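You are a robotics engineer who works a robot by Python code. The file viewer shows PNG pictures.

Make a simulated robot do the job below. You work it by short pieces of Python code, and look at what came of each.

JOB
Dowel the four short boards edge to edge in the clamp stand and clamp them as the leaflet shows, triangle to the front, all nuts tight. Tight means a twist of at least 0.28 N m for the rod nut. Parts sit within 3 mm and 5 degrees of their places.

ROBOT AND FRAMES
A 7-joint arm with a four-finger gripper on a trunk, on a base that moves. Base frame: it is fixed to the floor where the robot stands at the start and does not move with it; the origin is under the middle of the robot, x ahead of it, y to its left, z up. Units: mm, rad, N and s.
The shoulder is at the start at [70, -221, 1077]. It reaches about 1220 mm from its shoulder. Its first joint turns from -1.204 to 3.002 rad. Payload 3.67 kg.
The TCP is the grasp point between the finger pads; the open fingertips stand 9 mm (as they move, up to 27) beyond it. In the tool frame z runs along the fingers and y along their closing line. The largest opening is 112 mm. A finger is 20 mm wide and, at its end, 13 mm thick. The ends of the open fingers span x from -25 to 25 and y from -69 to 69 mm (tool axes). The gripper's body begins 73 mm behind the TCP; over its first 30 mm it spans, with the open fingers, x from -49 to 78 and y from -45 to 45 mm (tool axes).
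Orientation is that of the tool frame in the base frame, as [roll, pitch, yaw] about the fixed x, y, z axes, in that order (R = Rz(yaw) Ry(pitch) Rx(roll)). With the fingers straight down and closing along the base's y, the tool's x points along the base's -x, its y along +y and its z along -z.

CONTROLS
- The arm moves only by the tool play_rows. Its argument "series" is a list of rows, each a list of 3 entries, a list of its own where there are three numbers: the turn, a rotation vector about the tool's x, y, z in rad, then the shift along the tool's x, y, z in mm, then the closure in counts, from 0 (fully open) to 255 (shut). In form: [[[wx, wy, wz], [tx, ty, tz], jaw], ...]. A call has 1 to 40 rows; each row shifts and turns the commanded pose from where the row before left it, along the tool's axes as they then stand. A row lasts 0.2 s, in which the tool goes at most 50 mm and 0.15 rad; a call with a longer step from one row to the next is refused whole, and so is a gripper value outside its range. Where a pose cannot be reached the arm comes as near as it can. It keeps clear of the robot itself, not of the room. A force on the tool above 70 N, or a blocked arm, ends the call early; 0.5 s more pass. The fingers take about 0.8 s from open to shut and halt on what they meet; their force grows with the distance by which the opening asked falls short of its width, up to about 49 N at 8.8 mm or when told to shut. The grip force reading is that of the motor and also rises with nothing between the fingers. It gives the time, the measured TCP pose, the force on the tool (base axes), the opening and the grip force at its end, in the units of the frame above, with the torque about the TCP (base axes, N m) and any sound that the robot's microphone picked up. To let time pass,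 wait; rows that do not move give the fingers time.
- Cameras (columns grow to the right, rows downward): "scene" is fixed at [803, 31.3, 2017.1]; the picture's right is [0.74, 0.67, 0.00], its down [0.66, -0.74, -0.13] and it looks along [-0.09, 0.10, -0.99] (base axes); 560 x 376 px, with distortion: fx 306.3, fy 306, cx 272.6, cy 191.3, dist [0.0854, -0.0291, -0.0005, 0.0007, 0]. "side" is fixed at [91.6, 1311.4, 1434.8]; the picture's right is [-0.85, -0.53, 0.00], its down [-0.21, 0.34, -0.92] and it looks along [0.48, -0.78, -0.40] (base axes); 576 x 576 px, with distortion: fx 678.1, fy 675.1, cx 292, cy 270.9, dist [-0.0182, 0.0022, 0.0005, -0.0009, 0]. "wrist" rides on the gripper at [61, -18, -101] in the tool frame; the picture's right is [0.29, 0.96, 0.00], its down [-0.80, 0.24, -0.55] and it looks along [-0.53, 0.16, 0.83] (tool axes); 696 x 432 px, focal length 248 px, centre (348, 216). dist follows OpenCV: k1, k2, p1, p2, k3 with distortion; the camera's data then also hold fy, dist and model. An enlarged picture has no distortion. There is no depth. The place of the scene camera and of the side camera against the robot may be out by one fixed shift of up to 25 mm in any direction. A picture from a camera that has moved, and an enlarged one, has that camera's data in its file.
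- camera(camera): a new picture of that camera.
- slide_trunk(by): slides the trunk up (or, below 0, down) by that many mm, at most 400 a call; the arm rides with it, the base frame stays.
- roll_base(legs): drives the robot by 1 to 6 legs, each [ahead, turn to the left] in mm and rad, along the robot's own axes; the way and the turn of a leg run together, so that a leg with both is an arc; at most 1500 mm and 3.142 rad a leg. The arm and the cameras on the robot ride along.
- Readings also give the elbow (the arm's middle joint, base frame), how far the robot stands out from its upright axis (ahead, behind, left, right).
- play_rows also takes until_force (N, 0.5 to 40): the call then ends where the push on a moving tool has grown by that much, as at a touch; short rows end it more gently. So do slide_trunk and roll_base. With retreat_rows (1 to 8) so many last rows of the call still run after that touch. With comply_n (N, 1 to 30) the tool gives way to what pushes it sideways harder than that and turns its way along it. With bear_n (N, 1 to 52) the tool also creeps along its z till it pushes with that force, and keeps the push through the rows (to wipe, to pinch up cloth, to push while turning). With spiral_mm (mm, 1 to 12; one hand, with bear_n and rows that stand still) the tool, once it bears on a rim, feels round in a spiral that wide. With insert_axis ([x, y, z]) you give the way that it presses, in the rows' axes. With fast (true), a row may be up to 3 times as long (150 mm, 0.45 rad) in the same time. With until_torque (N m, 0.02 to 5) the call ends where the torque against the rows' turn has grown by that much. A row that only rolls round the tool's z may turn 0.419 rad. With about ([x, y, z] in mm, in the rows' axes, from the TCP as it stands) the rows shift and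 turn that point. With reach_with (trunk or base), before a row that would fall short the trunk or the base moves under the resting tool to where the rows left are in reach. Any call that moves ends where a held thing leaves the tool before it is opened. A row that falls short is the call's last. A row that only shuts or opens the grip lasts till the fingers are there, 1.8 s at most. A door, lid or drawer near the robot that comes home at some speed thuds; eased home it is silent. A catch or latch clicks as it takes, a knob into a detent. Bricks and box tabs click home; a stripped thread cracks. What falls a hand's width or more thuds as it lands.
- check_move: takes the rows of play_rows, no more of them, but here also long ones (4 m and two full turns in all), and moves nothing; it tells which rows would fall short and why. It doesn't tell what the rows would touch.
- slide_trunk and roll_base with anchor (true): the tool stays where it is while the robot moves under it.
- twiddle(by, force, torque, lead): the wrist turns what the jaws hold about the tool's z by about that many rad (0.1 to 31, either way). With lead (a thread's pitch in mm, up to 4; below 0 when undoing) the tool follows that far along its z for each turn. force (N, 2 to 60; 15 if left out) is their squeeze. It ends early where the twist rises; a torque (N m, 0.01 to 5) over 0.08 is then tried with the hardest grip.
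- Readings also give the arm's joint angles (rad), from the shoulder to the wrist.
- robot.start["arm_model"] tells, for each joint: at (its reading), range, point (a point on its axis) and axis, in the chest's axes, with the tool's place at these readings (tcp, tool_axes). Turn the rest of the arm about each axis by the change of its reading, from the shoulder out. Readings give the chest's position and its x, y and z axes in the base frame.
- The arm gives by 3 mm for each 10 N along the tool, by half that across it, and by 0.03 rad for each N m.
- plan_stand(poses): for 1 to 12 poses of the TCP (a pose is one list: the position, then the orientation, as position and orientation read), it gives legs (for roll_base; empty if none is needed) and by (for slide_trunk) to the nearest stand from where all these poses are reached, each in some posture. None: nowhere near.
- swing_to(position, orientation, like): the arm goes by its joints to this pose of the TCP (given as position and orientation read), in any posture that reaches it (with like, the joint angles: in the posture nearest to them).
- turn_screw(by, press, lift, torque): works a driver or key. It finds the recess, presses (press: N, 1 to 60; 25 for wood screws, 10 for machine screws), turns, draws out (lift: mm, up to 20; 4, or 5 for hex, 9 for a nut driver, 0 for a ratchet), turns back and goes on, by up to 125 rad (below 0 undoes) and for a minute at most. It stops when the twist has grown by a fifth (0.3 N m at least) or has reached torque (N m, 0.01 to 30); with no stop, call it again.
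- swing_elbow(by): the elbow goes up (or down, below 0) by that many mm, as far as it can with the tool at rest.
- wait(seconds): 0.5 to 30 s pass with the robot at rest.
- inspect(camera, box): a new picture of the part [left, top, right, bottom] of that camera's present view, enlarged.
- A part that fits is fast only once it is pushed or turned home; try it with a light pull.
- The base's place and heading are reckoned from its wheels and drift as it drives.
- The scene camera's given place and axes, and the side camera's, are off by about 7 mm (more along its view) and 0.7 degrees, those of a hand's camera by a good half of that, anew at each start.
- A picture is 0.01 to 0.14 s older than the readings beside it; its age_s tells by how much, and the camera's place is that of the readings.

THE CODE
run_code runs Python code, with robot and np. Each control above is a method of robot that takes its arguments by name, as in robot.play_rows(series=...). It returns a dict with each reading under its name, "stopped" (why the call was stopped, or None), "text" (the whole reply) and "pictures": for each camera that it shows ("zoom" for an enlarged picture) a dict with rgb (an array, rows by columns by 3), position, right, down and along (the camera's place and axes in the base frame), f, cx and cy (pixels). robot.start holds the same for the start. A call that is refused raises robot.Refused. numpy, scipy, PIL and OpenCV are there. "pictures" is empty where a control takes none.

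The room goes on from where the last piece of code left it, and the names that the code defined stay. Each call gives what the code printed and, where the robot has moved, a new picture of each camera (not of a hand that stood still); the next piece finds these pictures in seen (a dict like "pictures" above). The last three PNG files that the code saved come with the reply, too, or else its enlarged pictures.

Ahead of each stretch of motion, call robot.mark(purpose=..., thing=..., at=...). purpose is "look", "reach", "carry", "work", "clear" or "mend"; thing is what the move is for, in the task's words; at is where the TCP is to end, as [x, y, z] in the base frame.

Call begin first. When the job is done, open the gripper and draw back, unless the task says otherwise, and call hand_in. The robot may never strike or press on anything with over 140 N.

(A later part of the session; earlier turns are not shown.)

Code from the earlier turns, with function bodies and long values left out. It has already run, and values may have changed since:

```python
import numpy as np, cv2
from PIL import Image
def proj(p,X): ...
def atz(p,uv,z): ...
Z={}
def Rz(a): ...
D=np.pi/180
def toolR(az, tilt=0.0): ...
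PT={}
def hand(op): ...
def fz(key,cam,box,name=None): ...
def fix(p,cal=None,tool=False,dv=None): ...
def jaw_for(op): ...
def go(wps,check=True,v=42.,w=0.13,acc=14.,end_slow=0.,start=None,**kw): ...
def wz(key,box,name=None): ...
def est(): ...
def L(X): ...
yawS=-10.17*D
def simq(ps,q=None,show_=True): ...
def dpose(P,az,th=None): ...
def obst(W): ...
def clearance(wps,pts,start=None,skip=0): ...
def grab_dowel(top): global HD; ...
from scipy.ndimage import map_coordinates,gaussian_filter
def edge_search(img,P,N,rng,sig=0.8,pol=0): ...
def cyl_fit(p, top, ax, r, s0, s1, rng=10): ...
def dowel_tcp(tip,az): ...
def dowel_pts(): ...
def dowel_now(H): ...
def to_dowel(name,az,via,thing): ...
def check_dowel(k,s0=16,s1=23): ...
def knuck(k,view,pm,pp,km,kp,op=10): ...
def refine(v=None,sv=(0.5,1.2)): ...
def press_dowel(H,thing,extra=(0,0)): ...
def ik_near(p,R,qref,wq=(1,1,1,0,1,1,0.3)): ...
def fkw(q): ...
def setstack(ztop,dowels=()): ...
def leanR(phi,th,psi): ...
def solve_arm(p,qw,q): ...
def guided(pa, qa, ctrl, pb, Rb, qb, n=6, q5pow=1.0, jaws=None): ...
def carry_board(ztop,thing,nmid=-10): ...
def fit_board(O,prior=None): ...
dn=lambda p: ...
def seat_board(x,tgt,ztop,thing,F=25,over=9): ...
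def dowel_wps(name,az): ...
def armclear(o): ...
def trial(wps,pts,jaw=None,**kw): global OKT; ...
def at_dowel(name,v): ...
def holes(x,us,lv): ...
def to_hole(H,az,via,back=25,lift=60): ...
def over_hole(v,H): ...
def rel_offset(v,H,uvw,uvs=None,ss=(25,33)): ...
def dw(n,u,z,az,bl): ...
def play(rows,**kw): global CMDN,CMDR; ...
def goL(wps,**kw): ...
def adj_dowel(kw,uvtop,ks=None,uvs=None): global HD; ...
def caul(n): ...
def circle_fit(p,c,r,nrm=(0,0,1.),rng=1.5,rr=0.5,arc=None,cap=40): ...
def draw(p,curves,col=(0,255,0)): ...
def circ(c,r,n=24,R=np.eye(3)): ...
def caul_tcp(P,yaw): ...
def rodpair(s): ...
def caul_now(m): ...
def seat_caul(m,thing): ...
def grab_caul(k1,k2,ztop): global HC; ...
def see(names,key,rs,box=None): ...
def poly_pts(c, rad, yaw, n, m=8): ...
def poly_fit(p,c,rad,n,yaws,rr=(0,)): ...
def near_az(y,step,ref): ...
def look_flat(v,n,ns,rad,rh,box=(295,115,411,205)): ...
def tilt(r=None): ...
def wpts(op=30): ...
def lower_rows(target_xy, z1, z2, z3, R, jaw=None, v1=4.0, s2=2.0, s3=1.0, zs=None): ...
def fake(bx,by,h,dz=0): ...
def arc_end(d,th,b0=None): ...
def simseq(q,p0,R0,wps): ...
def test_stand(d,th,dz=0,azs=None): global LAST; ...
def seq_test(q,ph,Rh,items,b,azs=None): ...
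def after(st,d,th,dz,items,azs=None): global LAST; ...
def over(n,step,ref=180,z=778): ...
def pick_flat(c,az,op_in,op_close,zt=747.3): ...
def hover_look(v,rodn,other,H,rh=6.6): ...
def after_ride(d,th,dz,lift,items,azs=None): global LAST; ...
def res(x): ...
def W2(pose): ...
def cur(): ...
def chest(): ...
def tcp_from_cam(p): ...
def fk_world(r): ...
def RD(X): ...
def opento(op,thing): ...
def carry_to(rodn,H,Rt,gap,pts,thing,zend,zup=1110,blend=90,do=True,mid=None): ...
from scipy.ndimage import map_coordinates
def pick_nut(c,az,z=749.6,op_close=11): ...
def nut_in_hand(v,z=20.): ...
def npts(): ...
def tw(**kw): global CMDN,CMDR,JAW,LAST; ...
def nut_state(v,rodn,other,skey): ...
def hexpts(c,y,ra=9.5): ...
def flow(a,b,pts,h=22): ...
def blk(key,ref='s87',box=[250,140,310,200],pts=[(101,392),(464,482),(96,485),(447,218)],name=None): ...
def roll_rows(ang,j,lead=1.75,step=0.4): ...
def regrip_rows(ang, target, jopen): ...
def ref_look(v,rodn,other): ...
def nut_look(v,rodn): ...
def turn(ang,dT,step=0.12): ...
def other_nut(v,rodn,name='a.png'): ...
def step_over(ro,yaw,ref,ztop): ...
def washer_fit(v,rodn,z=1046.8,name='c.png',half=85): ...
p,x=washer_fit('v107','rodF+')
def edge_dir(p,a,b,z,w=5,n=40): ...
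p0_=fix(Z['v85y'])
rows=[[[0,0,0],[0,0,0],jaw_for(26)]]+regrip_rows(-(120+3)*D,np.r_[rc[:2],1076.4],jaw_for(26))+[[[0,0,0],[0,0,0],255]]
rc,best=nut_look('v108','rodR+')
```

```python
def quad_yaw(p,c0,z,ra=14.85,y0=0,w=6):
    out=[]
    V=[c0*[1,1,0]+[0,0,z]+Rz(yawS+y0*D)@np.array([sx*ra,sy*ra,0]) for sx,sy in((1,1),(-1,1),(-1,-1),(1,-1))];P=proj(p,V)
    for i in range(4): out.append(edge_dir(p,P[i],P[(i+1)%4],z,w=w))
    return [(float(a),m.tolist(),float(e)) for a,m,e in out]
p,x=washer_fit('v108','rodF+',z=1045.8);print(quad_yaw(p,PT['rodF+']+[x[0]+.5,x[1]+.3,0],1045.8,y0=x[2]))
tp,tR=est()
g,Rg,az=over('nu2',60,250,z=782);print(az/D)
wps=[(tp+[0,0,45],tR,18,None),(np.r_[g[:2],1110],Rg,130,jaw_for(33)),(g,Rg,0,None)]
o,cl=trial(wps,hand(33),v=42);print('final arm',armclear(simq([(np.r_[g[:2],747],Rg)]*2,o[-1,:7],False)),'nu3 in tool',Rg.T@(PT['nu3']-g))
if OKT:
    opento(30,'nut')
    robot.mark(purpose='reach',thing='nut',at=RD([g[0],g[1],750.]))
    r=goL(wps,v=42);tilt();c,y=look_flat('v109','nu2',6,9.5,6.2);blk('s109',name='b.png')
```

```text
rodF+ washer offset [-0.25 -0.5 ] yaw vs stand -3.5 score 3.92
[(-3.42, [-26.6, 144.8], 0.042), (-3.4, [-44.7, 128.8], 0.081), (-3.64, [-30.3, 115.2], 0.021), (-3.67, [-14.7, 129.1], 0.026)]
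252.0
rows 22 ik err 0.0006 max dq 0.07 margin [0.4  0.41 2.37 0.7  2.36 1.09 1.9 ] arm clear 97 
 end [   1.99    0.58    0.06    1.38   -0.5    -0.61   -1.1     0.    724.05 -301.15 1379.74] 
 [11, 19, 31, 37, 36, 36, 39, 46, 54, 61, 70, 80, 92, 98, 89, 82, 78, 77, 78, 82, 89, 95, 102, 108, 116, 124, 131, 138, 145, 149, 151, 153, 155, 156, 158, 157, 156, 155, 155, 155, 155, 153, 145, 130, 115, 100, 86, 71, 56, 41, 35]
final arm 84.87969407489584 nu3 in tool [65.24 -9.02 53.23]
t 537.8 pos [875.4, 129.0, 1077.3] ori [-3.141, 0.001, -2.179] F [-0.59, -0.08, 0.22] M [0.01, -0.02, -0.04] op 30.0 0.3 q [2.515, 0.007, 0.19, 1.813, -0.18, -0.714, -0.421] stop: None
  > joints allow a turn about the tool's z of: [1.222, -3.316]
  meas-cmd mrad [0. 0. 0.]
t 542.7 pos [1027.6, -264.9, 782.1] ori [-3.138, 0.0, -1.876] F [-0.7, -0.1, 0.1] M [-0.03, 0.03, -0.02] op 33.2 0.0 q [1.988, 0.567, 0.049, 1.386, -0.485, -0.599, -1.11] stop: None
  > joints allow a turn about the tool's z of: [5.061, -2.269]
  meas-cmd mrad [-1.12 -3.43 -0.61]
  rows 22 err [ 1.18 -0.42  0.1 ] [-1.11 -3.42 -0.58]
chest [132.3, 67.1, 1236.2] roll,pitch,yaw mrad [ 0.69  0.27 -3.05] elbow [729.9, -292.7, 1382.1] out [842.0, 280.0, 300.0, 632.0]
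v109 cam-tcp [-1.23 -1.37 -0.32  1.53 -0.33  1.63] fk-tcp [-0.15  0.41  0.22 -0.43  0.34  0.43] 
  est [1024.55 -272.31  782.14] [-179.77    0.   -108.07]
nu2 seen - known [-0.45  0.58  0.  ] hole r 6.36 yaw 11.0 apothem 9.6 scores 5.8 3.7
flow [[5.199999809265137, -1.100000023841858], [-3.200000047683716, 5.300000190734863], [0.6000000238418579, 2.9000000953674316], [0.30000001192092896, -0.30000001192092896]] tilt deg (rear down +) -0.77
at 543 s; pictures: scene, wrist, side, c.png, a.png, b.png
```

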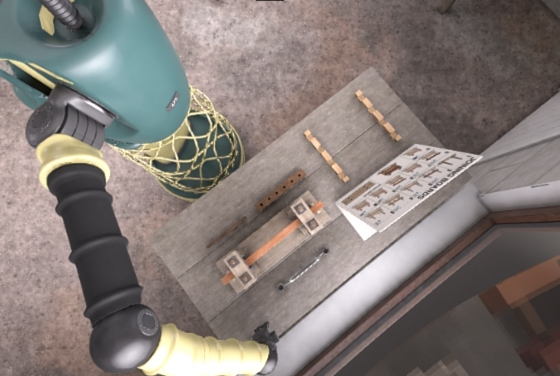

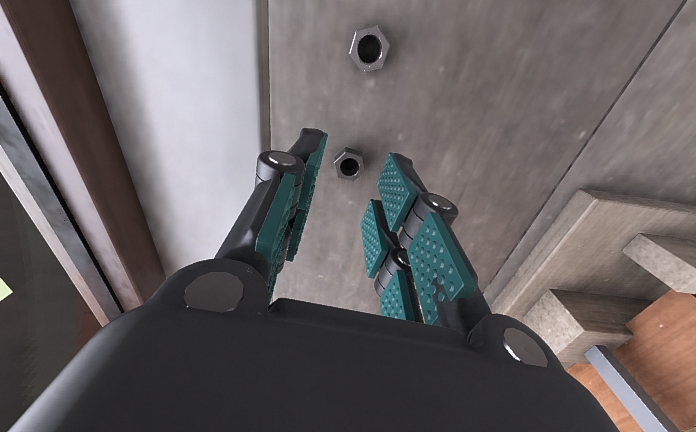

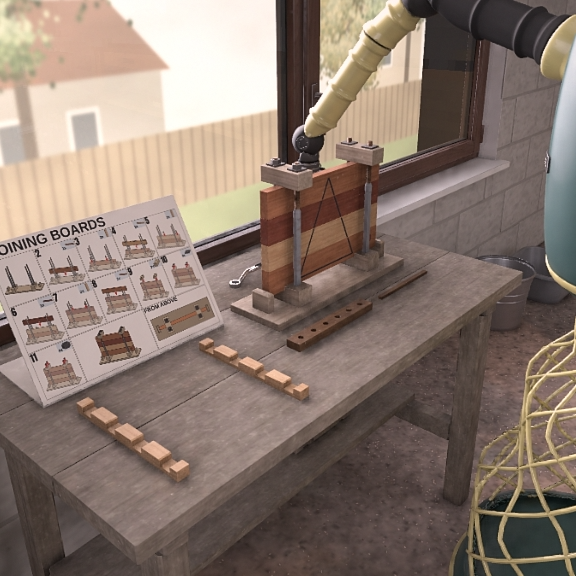

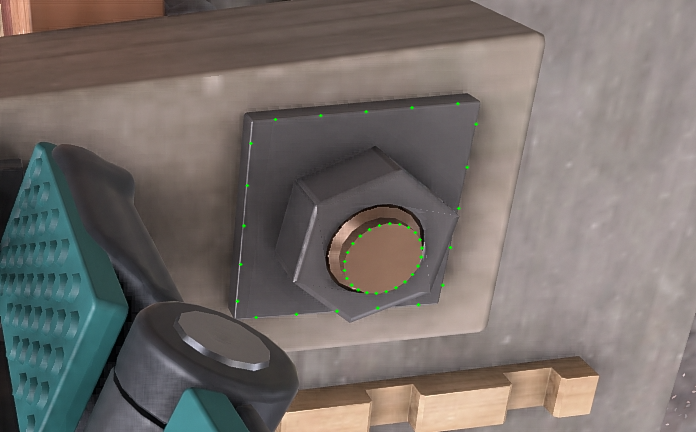

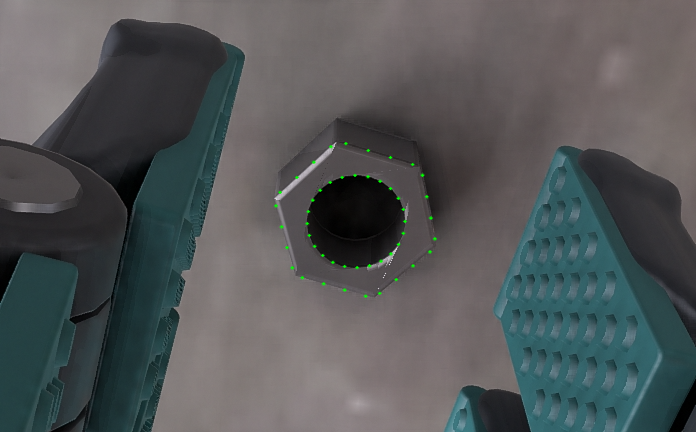

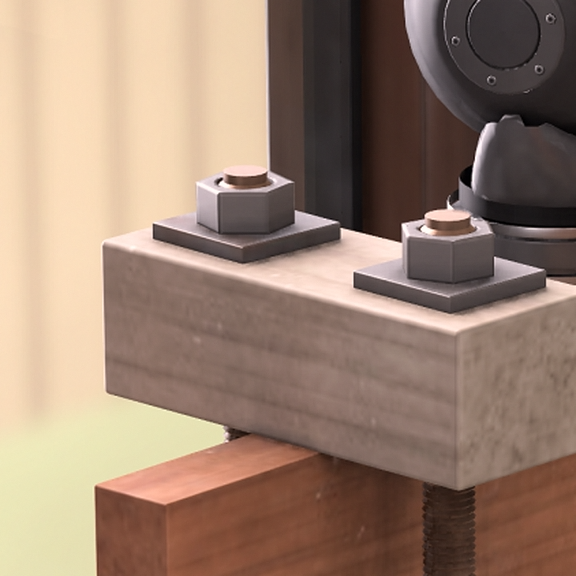

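```python
a=fz('s109m','side',[335,115,395,175]);print(flow(Z['s72'],a,[(7,412),(355,483),(418,490),(337,250),(141,216),(347,320)],h=14).round(1))
r=pick_nut(c,251.5*D,z=749.8);HN,yn=nut_in_hand('v110',z=20.)
```

```text
[[ 2.6 -0.3]
 [ 1.9  2.6]
 [ 4.3 -1.5]
 [-0.4 -0.1]
 [-0.3 -0.1]
 [ 1.4  2.4]]
t 545.0 pos [1025.6, -263.5, 748.3] ori [3.14, 0.003, -1.883] F [-0.5, -1.1, -0.1] M [0.01, -0.01, -0.02] op 31.9 0.1 q [1.927, 0.569, 0.072, 1.354, -0.476, -0.579, -1.115] stop: None
  > joints allow a turn about the tool's z of: [5.061, -2.269]
  meas-cmd mrad [ 2.66 -1.5   0.15]
t 545.7 pos [1025.9, -263.7, 748.5] ori [3.14, 0.003, -1.883] F [0.06, -0.02, 0.24] M [0.02, -0.01, 0.0] op 16.1 21.5 q [1.927, 0.571, 0.072, 1.353, -0.476, -0.579, -1.115] stop: None
  > joints allow a turn about the tool's z of: [5.061, -2.269]
  meas-cmd mrad [ 1.77 -1.    0.1 ]
v110 cam-tcp [ 0.21 -0.41 -0.42 -0.51 -1.55 -0.39] fk-tcp [ 0.47 -0.6  -1.35  0.88 -2.06  0.87] 
  est [1022.66 -271.75  749.09] [ 179.92    0.24 -108.44]
nut in tool (array([-0.06, -0.2 , 20.  ]), np.float64(6.295118374345961), np.float64(3.9481309418912116)) yaw 0.0 9.5
at 546 s; pictures: scene, wrist, side, a.png
```

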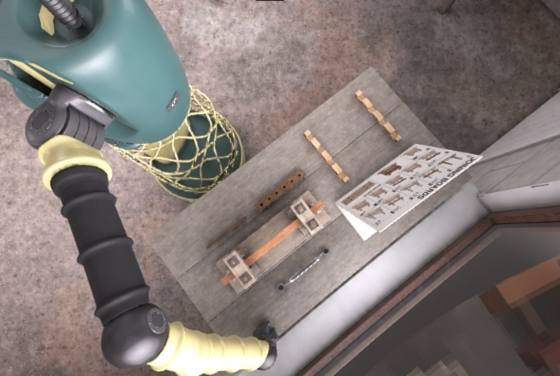

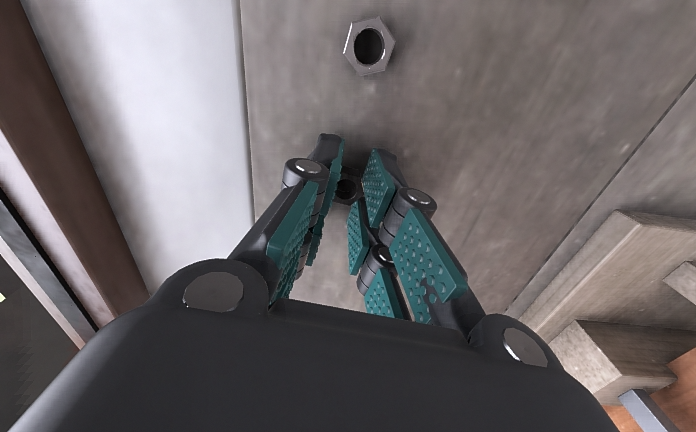

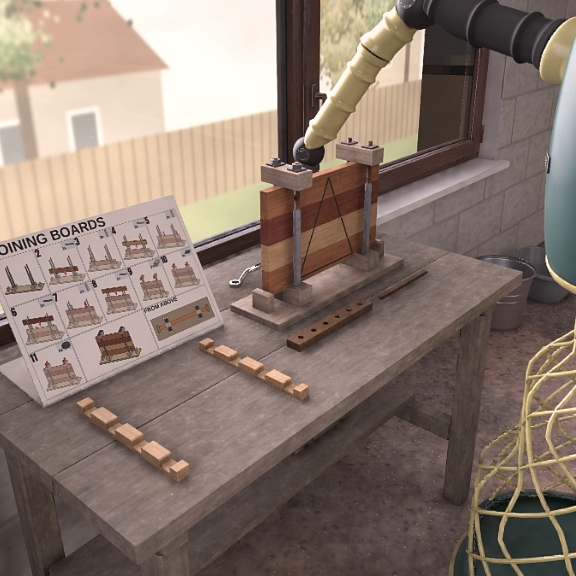

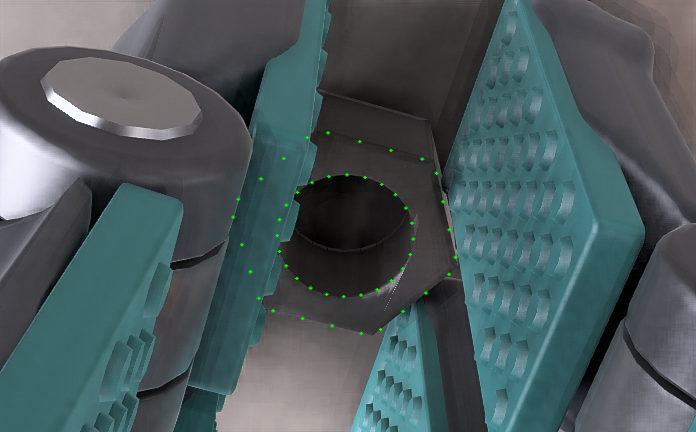

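```python
HB=np.array([0,0,29.4]);Rn=toolR(230*D)
if carry_to('rodR-',HB,Rn,11,npts(),'nut',1084.,blend=100,zup=1112):
    rc=ref_look('v111','rodR-','rodF-');fz('s111','side',[325,110,385,170],'b.png')
```

```text
rows 18 ik err 0.0008 max dq 0.09 margin [0.22 0.67 2.42 0.46 2.38 1.12 1.89] arm clear 89 
 end [   2.72    0.27   -0.12    2.05   -0.32   -0.66   -0.6     0.    517.4  -209.71 1678.61] 
 [7, 22, 37, 52, 67, 82, 97, 112, 127, 142, 153, 158, 160, 160, 160, 161, 163, 166, 170, 171, 170, 167, 164, 155, 145, 134, 122, 110, 98, 86, 75, 66, 59, 53, 45, 40, 37, 30, 17, 10]
t 549.8 pos [831.8, -126.9, 1098.9] ori [-3.141, 0.002, -2.256] F [-0.1, -0.5, -0.8] M [0.0, -0.02, 0.02] op 16.1 20.7 q [2.728, 0.278, -0.115, 2.053, -0.332, -0.661, -0.588] stop: None
  > joints allow a turn about the tool's z of: [2.618, -3.142]
  meas-cmd mrad [ 1.12 -1.73  3.4 ]
  rows 18 err [-0.1  -0.14 -0.  ] [ 1.15 -1.74  3.39]
chest [132.0, 67.6, 1235.8] roll,pitch,yaw mrad [ 0.27  0.12 -3.15] elbow [519.8, -211.3, 1680.1] out [684.0, 280.0, 300.0, 441.0]
v111 cam-tcp [-0.52  0.65 -0.57 -0.45 -2.45 -1.46] fk-tcp [ 0.1   1.1  -0.96 -1.25 -1.94 -1.51] 
  est [ 829.27 -132.3  1099.41] [-180.      0.2  -129.75]
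rodF- [0.63 1.02 0.  ] [4.93 3.57] rod in tool [-1.07 -0.4  40.91]
at 550 s; pictures: scene, wrist, side, a.png, b.png
```

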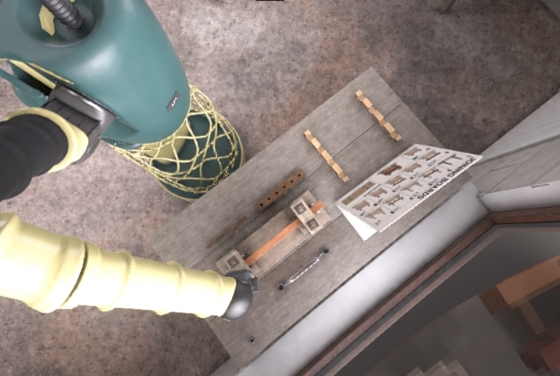

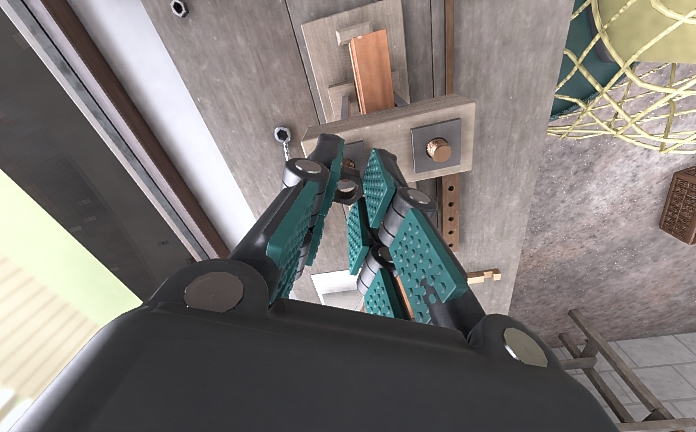

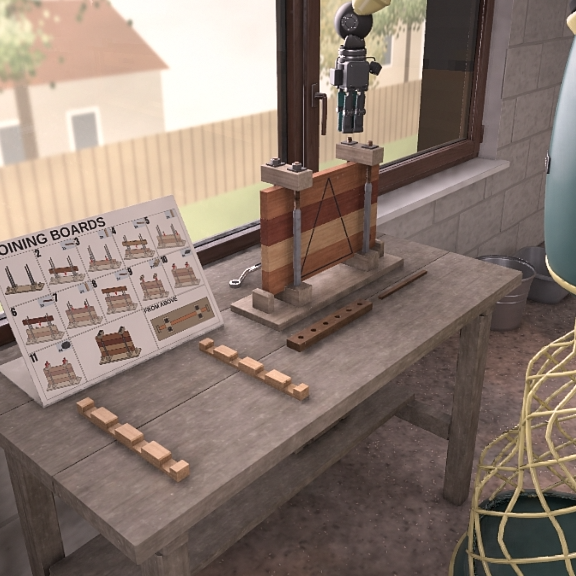

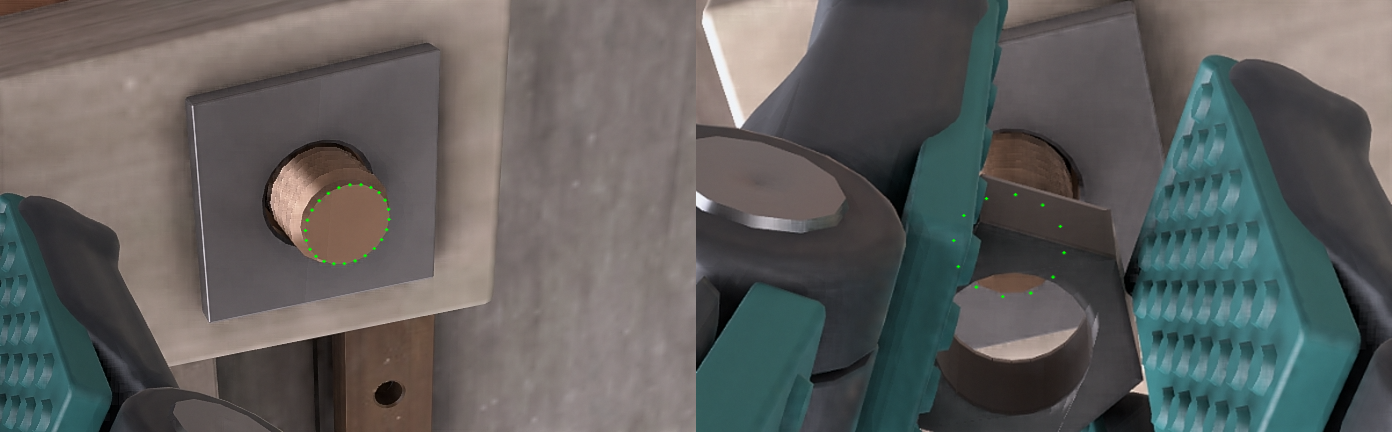

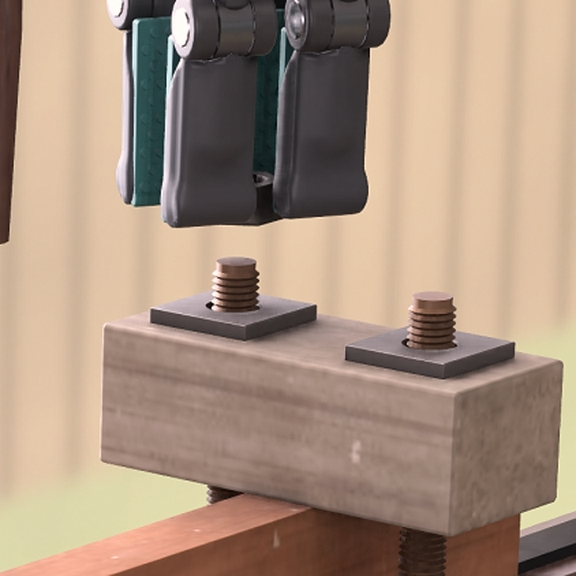

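```python
tp,tR=est();xy=(tp+tR@[-0.55,-0.35,29.4])[:2]
rows=lower_rows(xy,1091.5,1088.5,1081,Rn,v1=3,s2=1.0,s3=0.75)
r=play(rows,until_force=4);rc=ref_look('v112','rodR-','rodF-');fz('s112','side',[325,110,385,170],'b.png')
```

```text
t 552.8 pos [831.4, -127.1, 1085.4] ori [3.139, -0.004, -2.262] F [1.3, -0.1, -1.9] M [0.0, -0.04, 0.02] op 16.1 21.6 q [2.702, 0.272, -0.117, 2.054, -0.332, -0.641, -0.578] stop: stopped in row 13: the force on the tool changed by as much as was asked; the commanded pose now lies on the row's line, as far along as the tool got
  > joints allow a turn about the tool's z of: [2.618, -3.142]
  > stopped in row 13: the force on the tool changed by as much as was asked; the commanded pose now lies on the row's line, as far along as the tool got
  meas-cmd mrad [0.95 2.75 0.92]
v112 cam-tcp [-0.75  1.53  1.14 -0.4   0.73  2.77] fk-tcp [-0.48  0.36  0.12  1.34  1.26  1.56] 
  est [ 829.01 -132.26 1084.98] [ 179.87   -0.27 -130.23]
rodF- [-0.43  0.7   0.  ] [4.95 3.76] rod in tool [-0.55 -0.08 26.48]
at 553 s; pictures: scene, wrist, side, a.png, b.png
```

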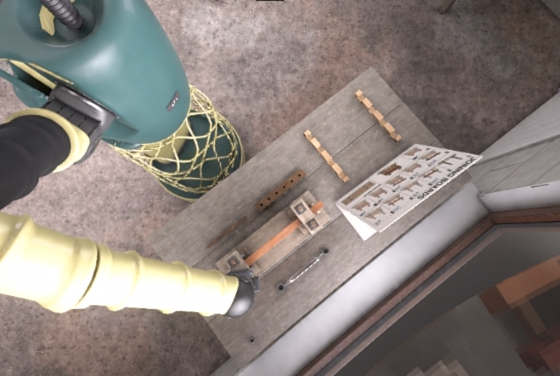

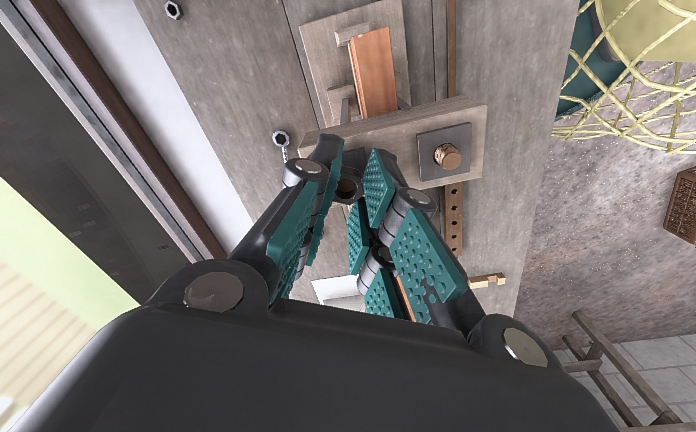

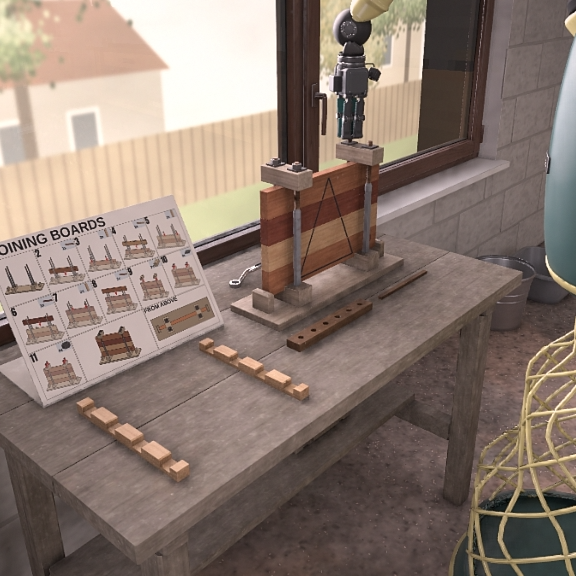

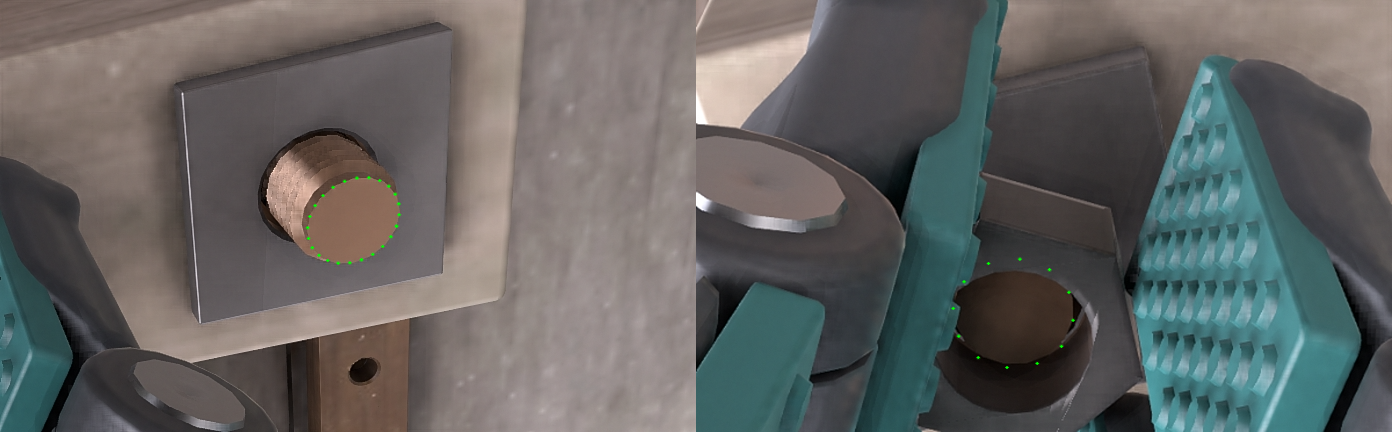

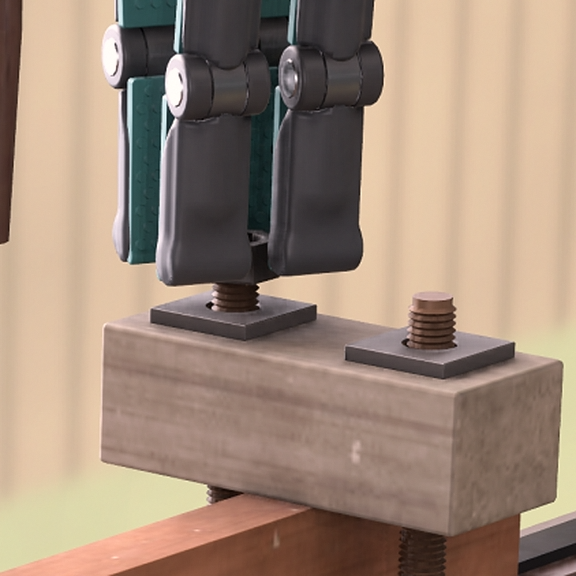

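```python
tp=cur()[0];robot.mark(purpose='work',thing='nut',at=RD(tp-[0,0,8]))
r=tw(by=20,lead=1.75,force=15)
rc,best=nut_look('v113','rodR-')
BM=dict(ref='s111',box=[325,110,385,170],pts=[(102,461),(449,535),(432,297),(444,372)])
def blkm(key,name=None):
    a=fz(key,'side',BM['box'],name);f=flow(Z[BM['ref']],a,BM['pts'],h=14);print('flow',f.round(1).tolist(),'tilt deg (rear down +)',round((f[0,1]-f[1,1])/3.95/108/D,2));return a
blkm('s113','b.png')
```

```text
t 617.4 pos [832.0, -127.1, 1083.5] ori [-3.137, 0.0, 2.833] F [-0.06, -0.41, -0.05] M [0.02, 0.0, 0.01] op 25.1 0.1 q [2.653, 0.047, -0.269, 2.056, 0.143, -0.609, 0.187] stop: None
  > fingers rolled: 20.001
  > strokes: 8
v113 cam-tcp [ 0.22  1.88  0.86 -0.7   0.01  1.41] fk-tcp [ 1.1   0.27  1.02 -0.66  1.25  1.05] 
  est [ 829.63 -132.17 1082.87] [-179.76   -0.02  161.73]
rod [ 0.52 -0.45  0.  ] [5.   6.32] in tool [-0.89 -0.58 24.37]
nut top above rod top -0.75 yaw 42.0 score 3.42 nut top in tool z 25.121203804781448 hand az mod 60 41.72556930013428
flow [[-0.0, -0.0], [0.0, 0.0], [-0.20000000298023224, 0.20000000298023224], [0.0, -0.0]] tilt deg (rear down +) -0.0
at 617 s; pictures: scene, wrist, side, a.png, b.png
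```

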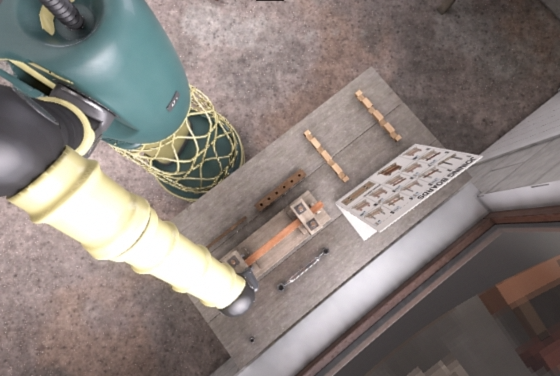

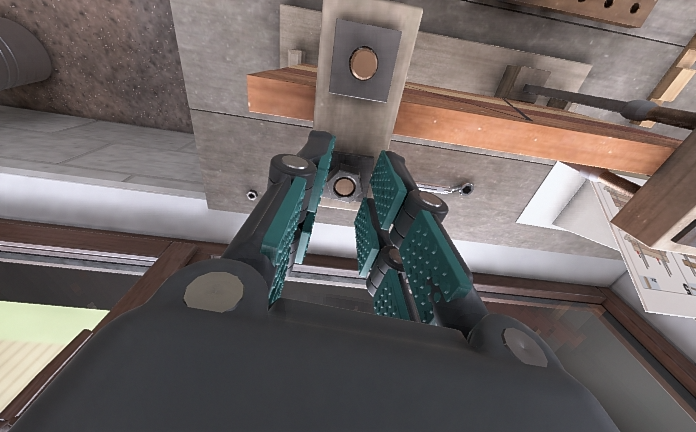

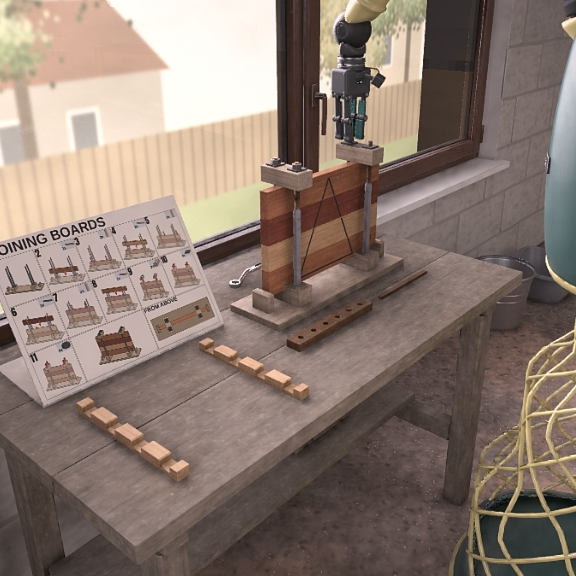

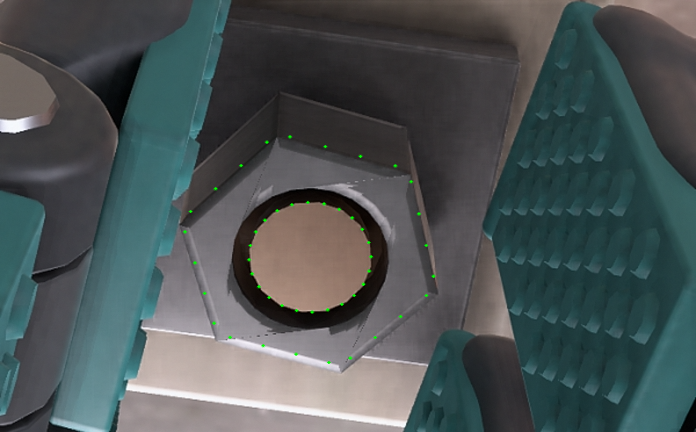

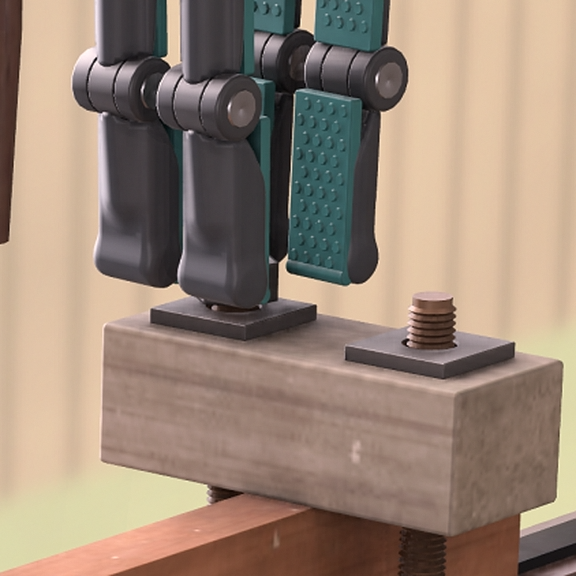

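```python
tp,tR=est();az_now=np.arctan2(tR[1,0],tR[0,0])
r=go([(np.r_[(rc+tR@[0.4,0,0])[:2],tp[2]-4.0],toolR(az_now),0,None)],start=est(),v=2.5,acc=2.5,w=0.02,check=False)
r=tw(by=8.0,lead=1.75,force=15)
rc,best=nut_look('v114','rodR-');blkm('s114','b.png')
```

```text
t 618.6 pos [832.9, -126.4, 1078.1] ori [-3.137, -0.002, 2.833] F [-0.1, 0.5, -0.3] M [-0.02, -0.02, -0.01] op 25.1 0.0 q [2.646, 0.049, -0.267, 2.054, 0.143, -0.602, 0.187] stop: None
  > joints allow a turn about the tool's z of: [1.396, -4.189]
  meas-cmd mrad [-3.18  3.59  0.  ]
  rows 3 err [ 0.86  0.68 -0.77] [-3.74  3.34  0.83]
t 651.2 pos [830.4, -126.6, 1077.2] ori [3.136, -0.003, -2.035] F [0.34, -0.48, -0.06] M [0.02, 0.0, 0.01] op 25.1 0.0 q [2.695, 0.333, -0.077, 2.054, -0.445, -0.653, -0.709] stop: None
  > fingers rolled: 7.994
  > strokes: 4
v114 cam-tcp [-1.02 -2.15  0.56  0.86  1.32 -0.66] fk-tcp [-1.28 -0.94 -0.99  1.39  0.2  -1.43] 
  est [ 829.5  -132.26 1077.33] [ 179.72   -0.2  -117.1 ]
rod [0.23 0.1  0.  ] [4.95 4.65] in tool [-0.02 -0.63 18.83]
nut top above rod top -1.75 yaw 3.0 score 3.14 nut top in tool z 20.581336312767654 hand az mod 60 2.8970816242769786
flow [[-0.6000000238418579, 2.5], [-0.20000000298023224, -3.299999952316284], [-1.2000000476837158, -0.10000000149011612], [-2.5, -3.299999952316284]] tilt deg (rear down +) 0.78
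at 651 s; pictures: scene, wrist, side, a.png, b.png
```

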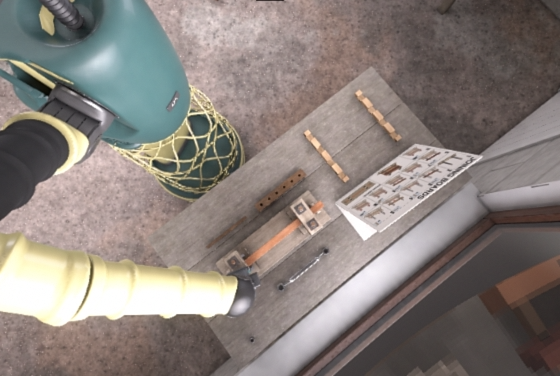

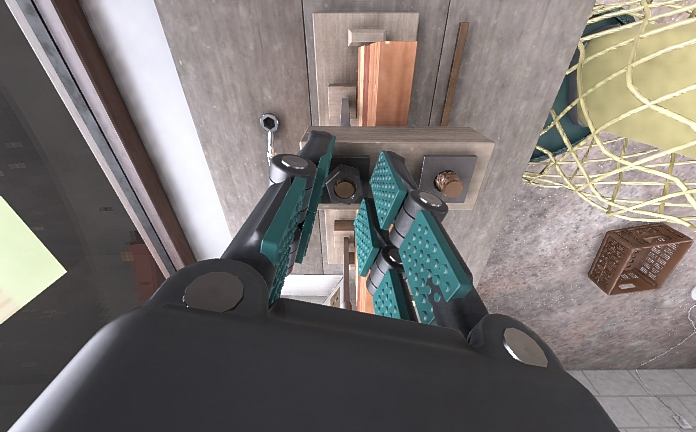

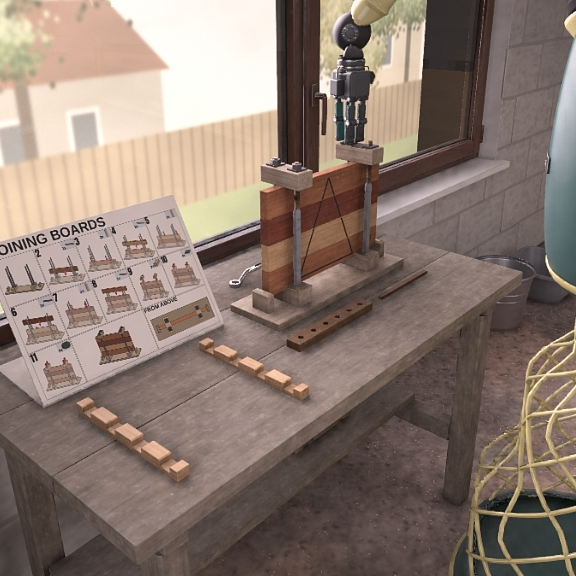

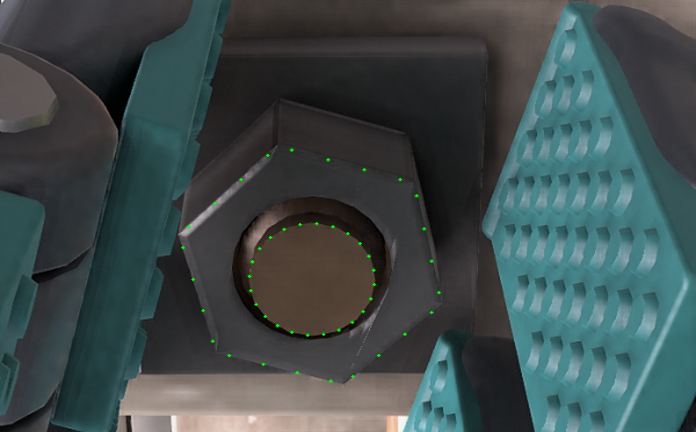

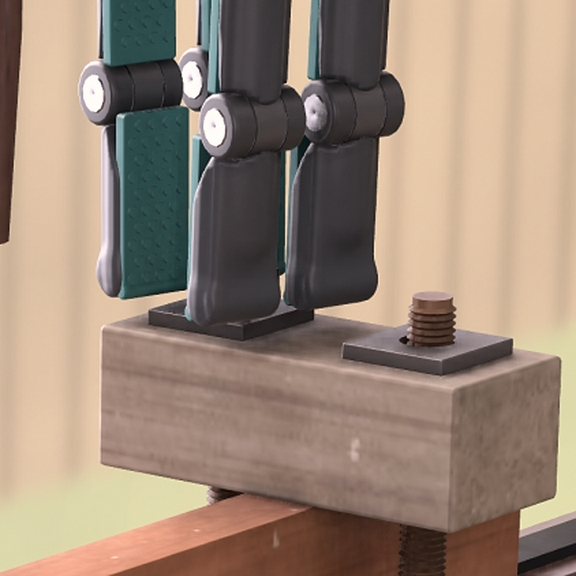

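```python
tp,tR=est()
g,Rg,az=over('nu3',60,280,z=782);print(az/D)
wps=[(tp+[0,0,45],tR,18,jaw_for(28)),(np.r_[g[:2],1100],Rg,120,jaw_for(33)),(g,Rg,0,None)]
o,cl=trial(wps,hand(33),v=42)
if OKT:
    robot.mark(purpose='reach',thing='nut',at=RD([g[0],g[1],750.]))
    r=goL(wps,v=42);tilt();c,y=look_flat('v115','nu3',6,9.5,6.2);blkm('s115','b.png')
```

```text
280.0
rows 18 ik err 0.0007 max dq 0.12 margin [0.22 0.74 2.43 0.46 2.15 1.05 1.45] arm clear 144 
 end [   2.      0.74    0.13    1.38   -0.7    -0.66   -1.55    0.    695.14 -374.45 1364.59] 
 [11, 19, 32, 36, 35, 34, 36, 43, 49, 55, 63, 73, 85, 98, 110, 123, 136, 148, 159, 170, 178, 183, 188, 189, 187, 185, 183, 182, 182, 182, 174, 159, 144, 130, 115, 100, 85, 71, 56, 41, 35]
t 656.1 pos [1016.9, -329.2, 782.3] ori [3.139, 0.002, -1.385] F [0.4, -0.8, -0.6] M [0.01, -0.02, 0.01] op 32.9 0.0 q [2.004, 0.728, 0.126, 1.375, -0.688, -0.663, -1.564] stop: None
  > joints allow a turn about the tool's z of: [5.76, -1.571]
  meas-cmd mrad [1.51 2.92 1.73]
  rows 18 err [1.44 0.22 0.3 ] [1.52 2.9  1.73]
chest [132.5, 67.2, 1234.6] roll,pitch,yaw mrad [ 0.81  0.4  -3.05] elbow [697.9, -365.6, 1365.4] out [814.0, 280.0, 300.0, 696.0]
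v115 cam-tcp [-0.78  2.06 -1.   -0.31 -0.53 -2.62] fk-tcp [-0.65 -0.3  -0.97  2.82  1.49 -1.45] 
  est [1012.13 -336.48  782.96] [179.9    0.1  -79.82]
nu3 seen - known [-0.94  0.89  0.  ] hole r 6.36 yaw 40.0 apothem 9.6 scores 5.5 3.6
flow [[-0.30000001192092896, 2.5999999046325684], [-0.20000000298023224, -3.299999952316284], [1.899999976158142, 0.4000000059604645], [-2.0999999046325684, -3.5]] tilt deg (rear down +) 0.79
at 656 s; pictures: scene, wrist, side, a.png, b.png
```

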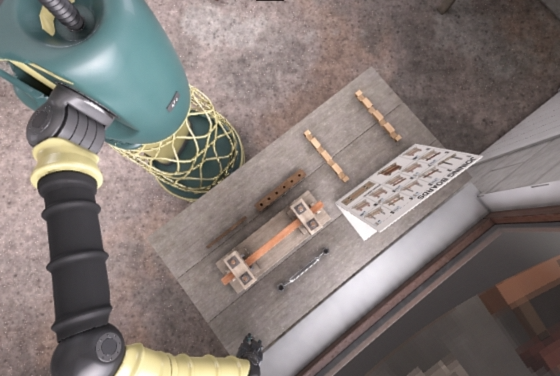

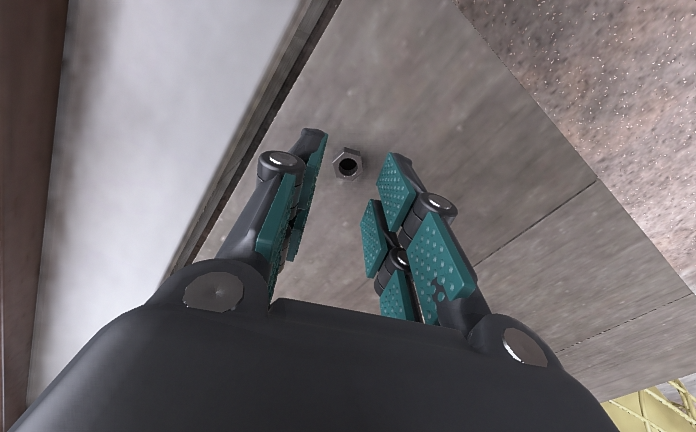

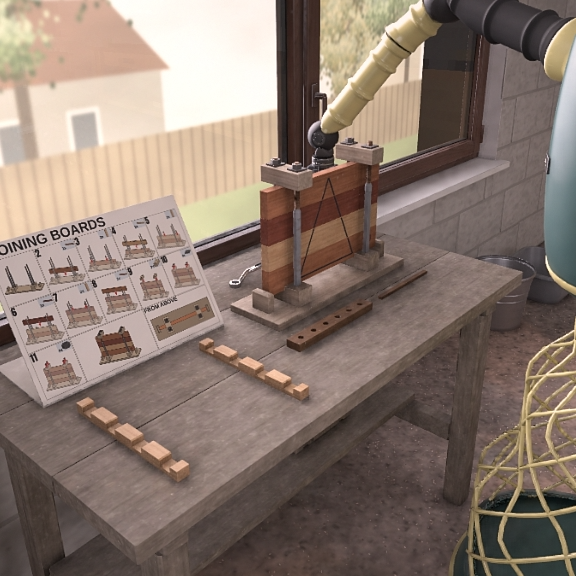

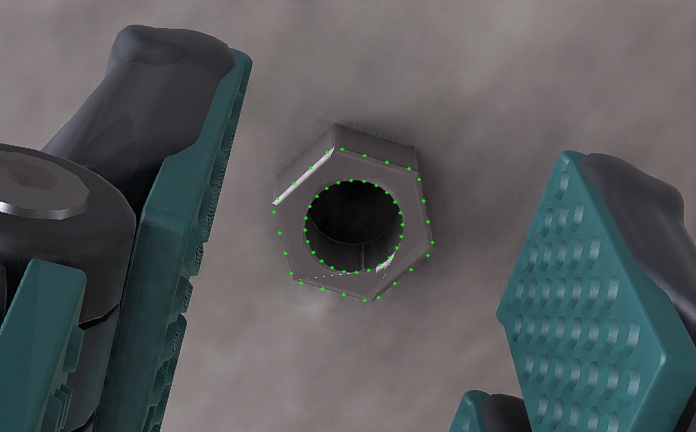

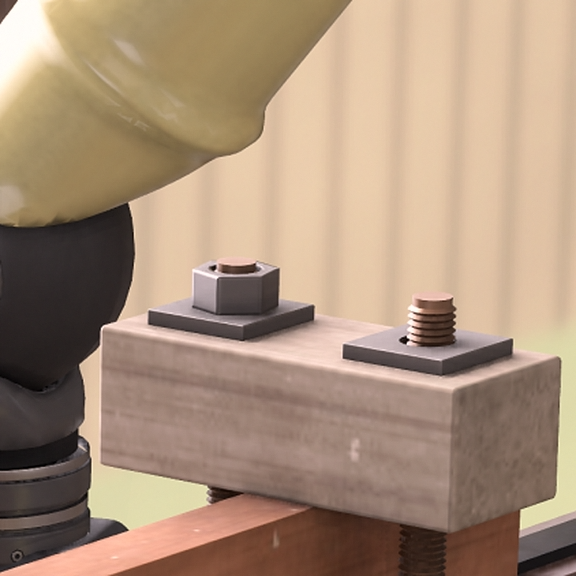

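```python
r=pick_nut(c,280*D,z=749.8);HN,yn=nut_in_hand('v116',z=20.)
```

```text
t 658.2 pos [1013.2, -329.0, 748.9] ori [-3.14, -0.004, -1.393] F [-0.4, 0.6, 0.1] M [-0.01, -0.03, 0.0] op 31.5 0.2 q [1.939, 0.719, 0.141, 1.349, -0.681, -0.628, -1.559] stop: None
  > joints allow a turn about the tool's z of: [5.76, -1.571]
  meas-cmd mrad [-3.08 -1.67 -4.06]
t 659.1 pos [1014.7, -327.7, 750.2] ori [3.141, -0.002, -1.393] F [0.24, 0.21, 0.4] M [0.0, 0.01, -0.01] op 16.0 23.5 q [1.939, 0.721, 0.143, 1.347, -0.679, -0.632, -1.56] stop: None
  > joints allow a turn about the tool's z of: [5.76, -1.571]
  meas-cmd mrad [-0.45  1.38 -2.71]
v116 cam-tcp [ 1.14 -0.78  0.46 -0.48  0.9   0.94] fk-tcp [ 0.95 -0.1   0.12 -0.62  0.64  0.9 ] 
  est [1011.01 -335.96  750.01] [179.95  -0.14 -80.39]
nut in tool (array([-0.12, -0.2 , 20.  ]), np.float64(6.322992427823955), np.float64(3.9047497660870585)) yaw 0.0 9.5
at 659 s; pictures: scene, wrist, side, a.png
```

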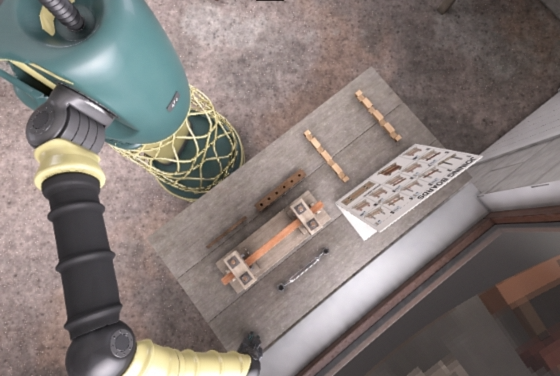

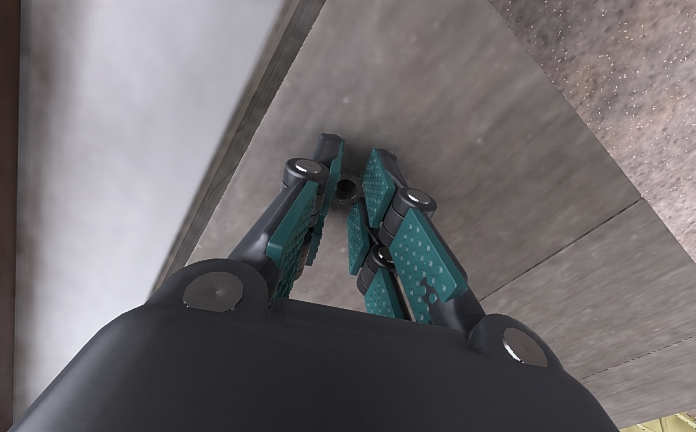

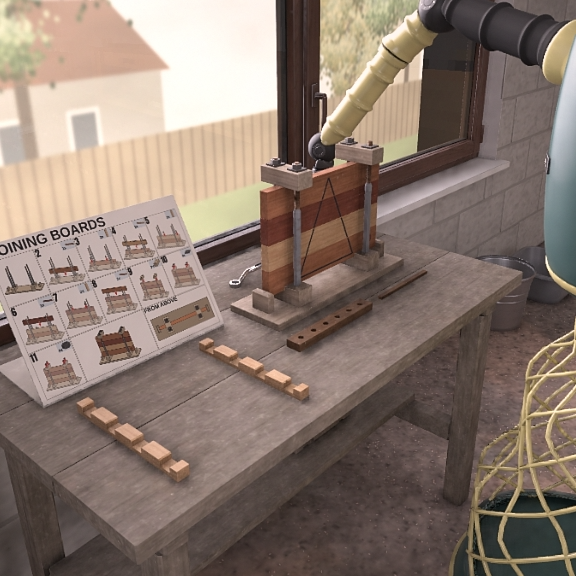

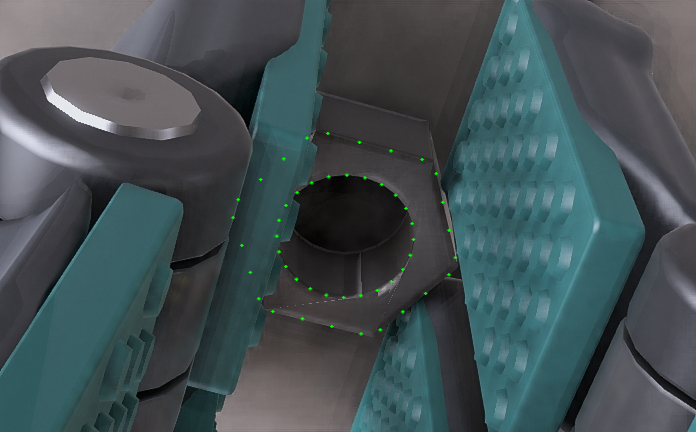

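```python
HB=np.array([0,0,29.4]);Rn=toolR(295*D)
if carry_to('rodF-',HB,Rn,11,npts(),'nut',1084.,blend=110,zup=1112):
    rc=ref_look('v117','rodF-','rodR-');fz('s117','side',[345,115,395,165],'b.png')
```

```text
rows 20 ik err 0.0002 max dq 0.09 margin [0.12 0.9  2.43 0.32 2.11 0.99 1.28] arm clear 137 
 end [   2.81    0.5     0.03    2.19   -0.75   -0.75   -1.3     0.    491.12 -327.05 1654.61] 
 [8, 23, 38, 52, 67, 82, 96, 111, 126, 141, 155, 170, 181, 181, 182, 183, 185, 189, 192, 195, 198, 195, 188, 179, 170, 159, 147, 135, 123, 111, 99, 88, 78, 69, 61, 56, 50, 43, 39, 38, 39, 40, 37, 30, 17, 10]
t 664.0 pos [771.2, -117.7, 1095.4] ori [3.141, 0.001, -1.125] F [0.2, -0.7, -0.8] M [0.01, 0.03, 0.0] op 16.0 23.9 q [2.808, 0.49, 0.021, 2.194, -0.744, -0.733, -1.314] stop: None
  > joints allow a turn about the tool's z of: [3.491, -2.094]
  meas-cmd mrad [ 0.65  0.95 -0.08]
  rows 20 err [-1.48 -0.8  -3.45] [ 0.66  0.96 -0.07]
chest [132.5, 67.6, 1235.5] roll,pitch,yaw mrad [ 0.48  0.19 -3.05] elbow [496.0, -317.5, 1657.3] out [641.0, 280.0, 300.0, 554.0]
v117 cam-tcp [-0.85 -1.72 -1.66 -1.09  0.48 -1.23] fk-tcp [-0.23 -0.4  -0.95 -1.69  2.1  -2.11] 
  est [ 769.61 -122.38 1096.27] [179.91   0.01 -64.94]
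rodR- [0.14 1.07 0.  ] [4.94 5.9 ] rod in tool [-0.64 -1.61 37.82]
at 664 s; pictures: scene, wrist, side, a.png, b.png
```

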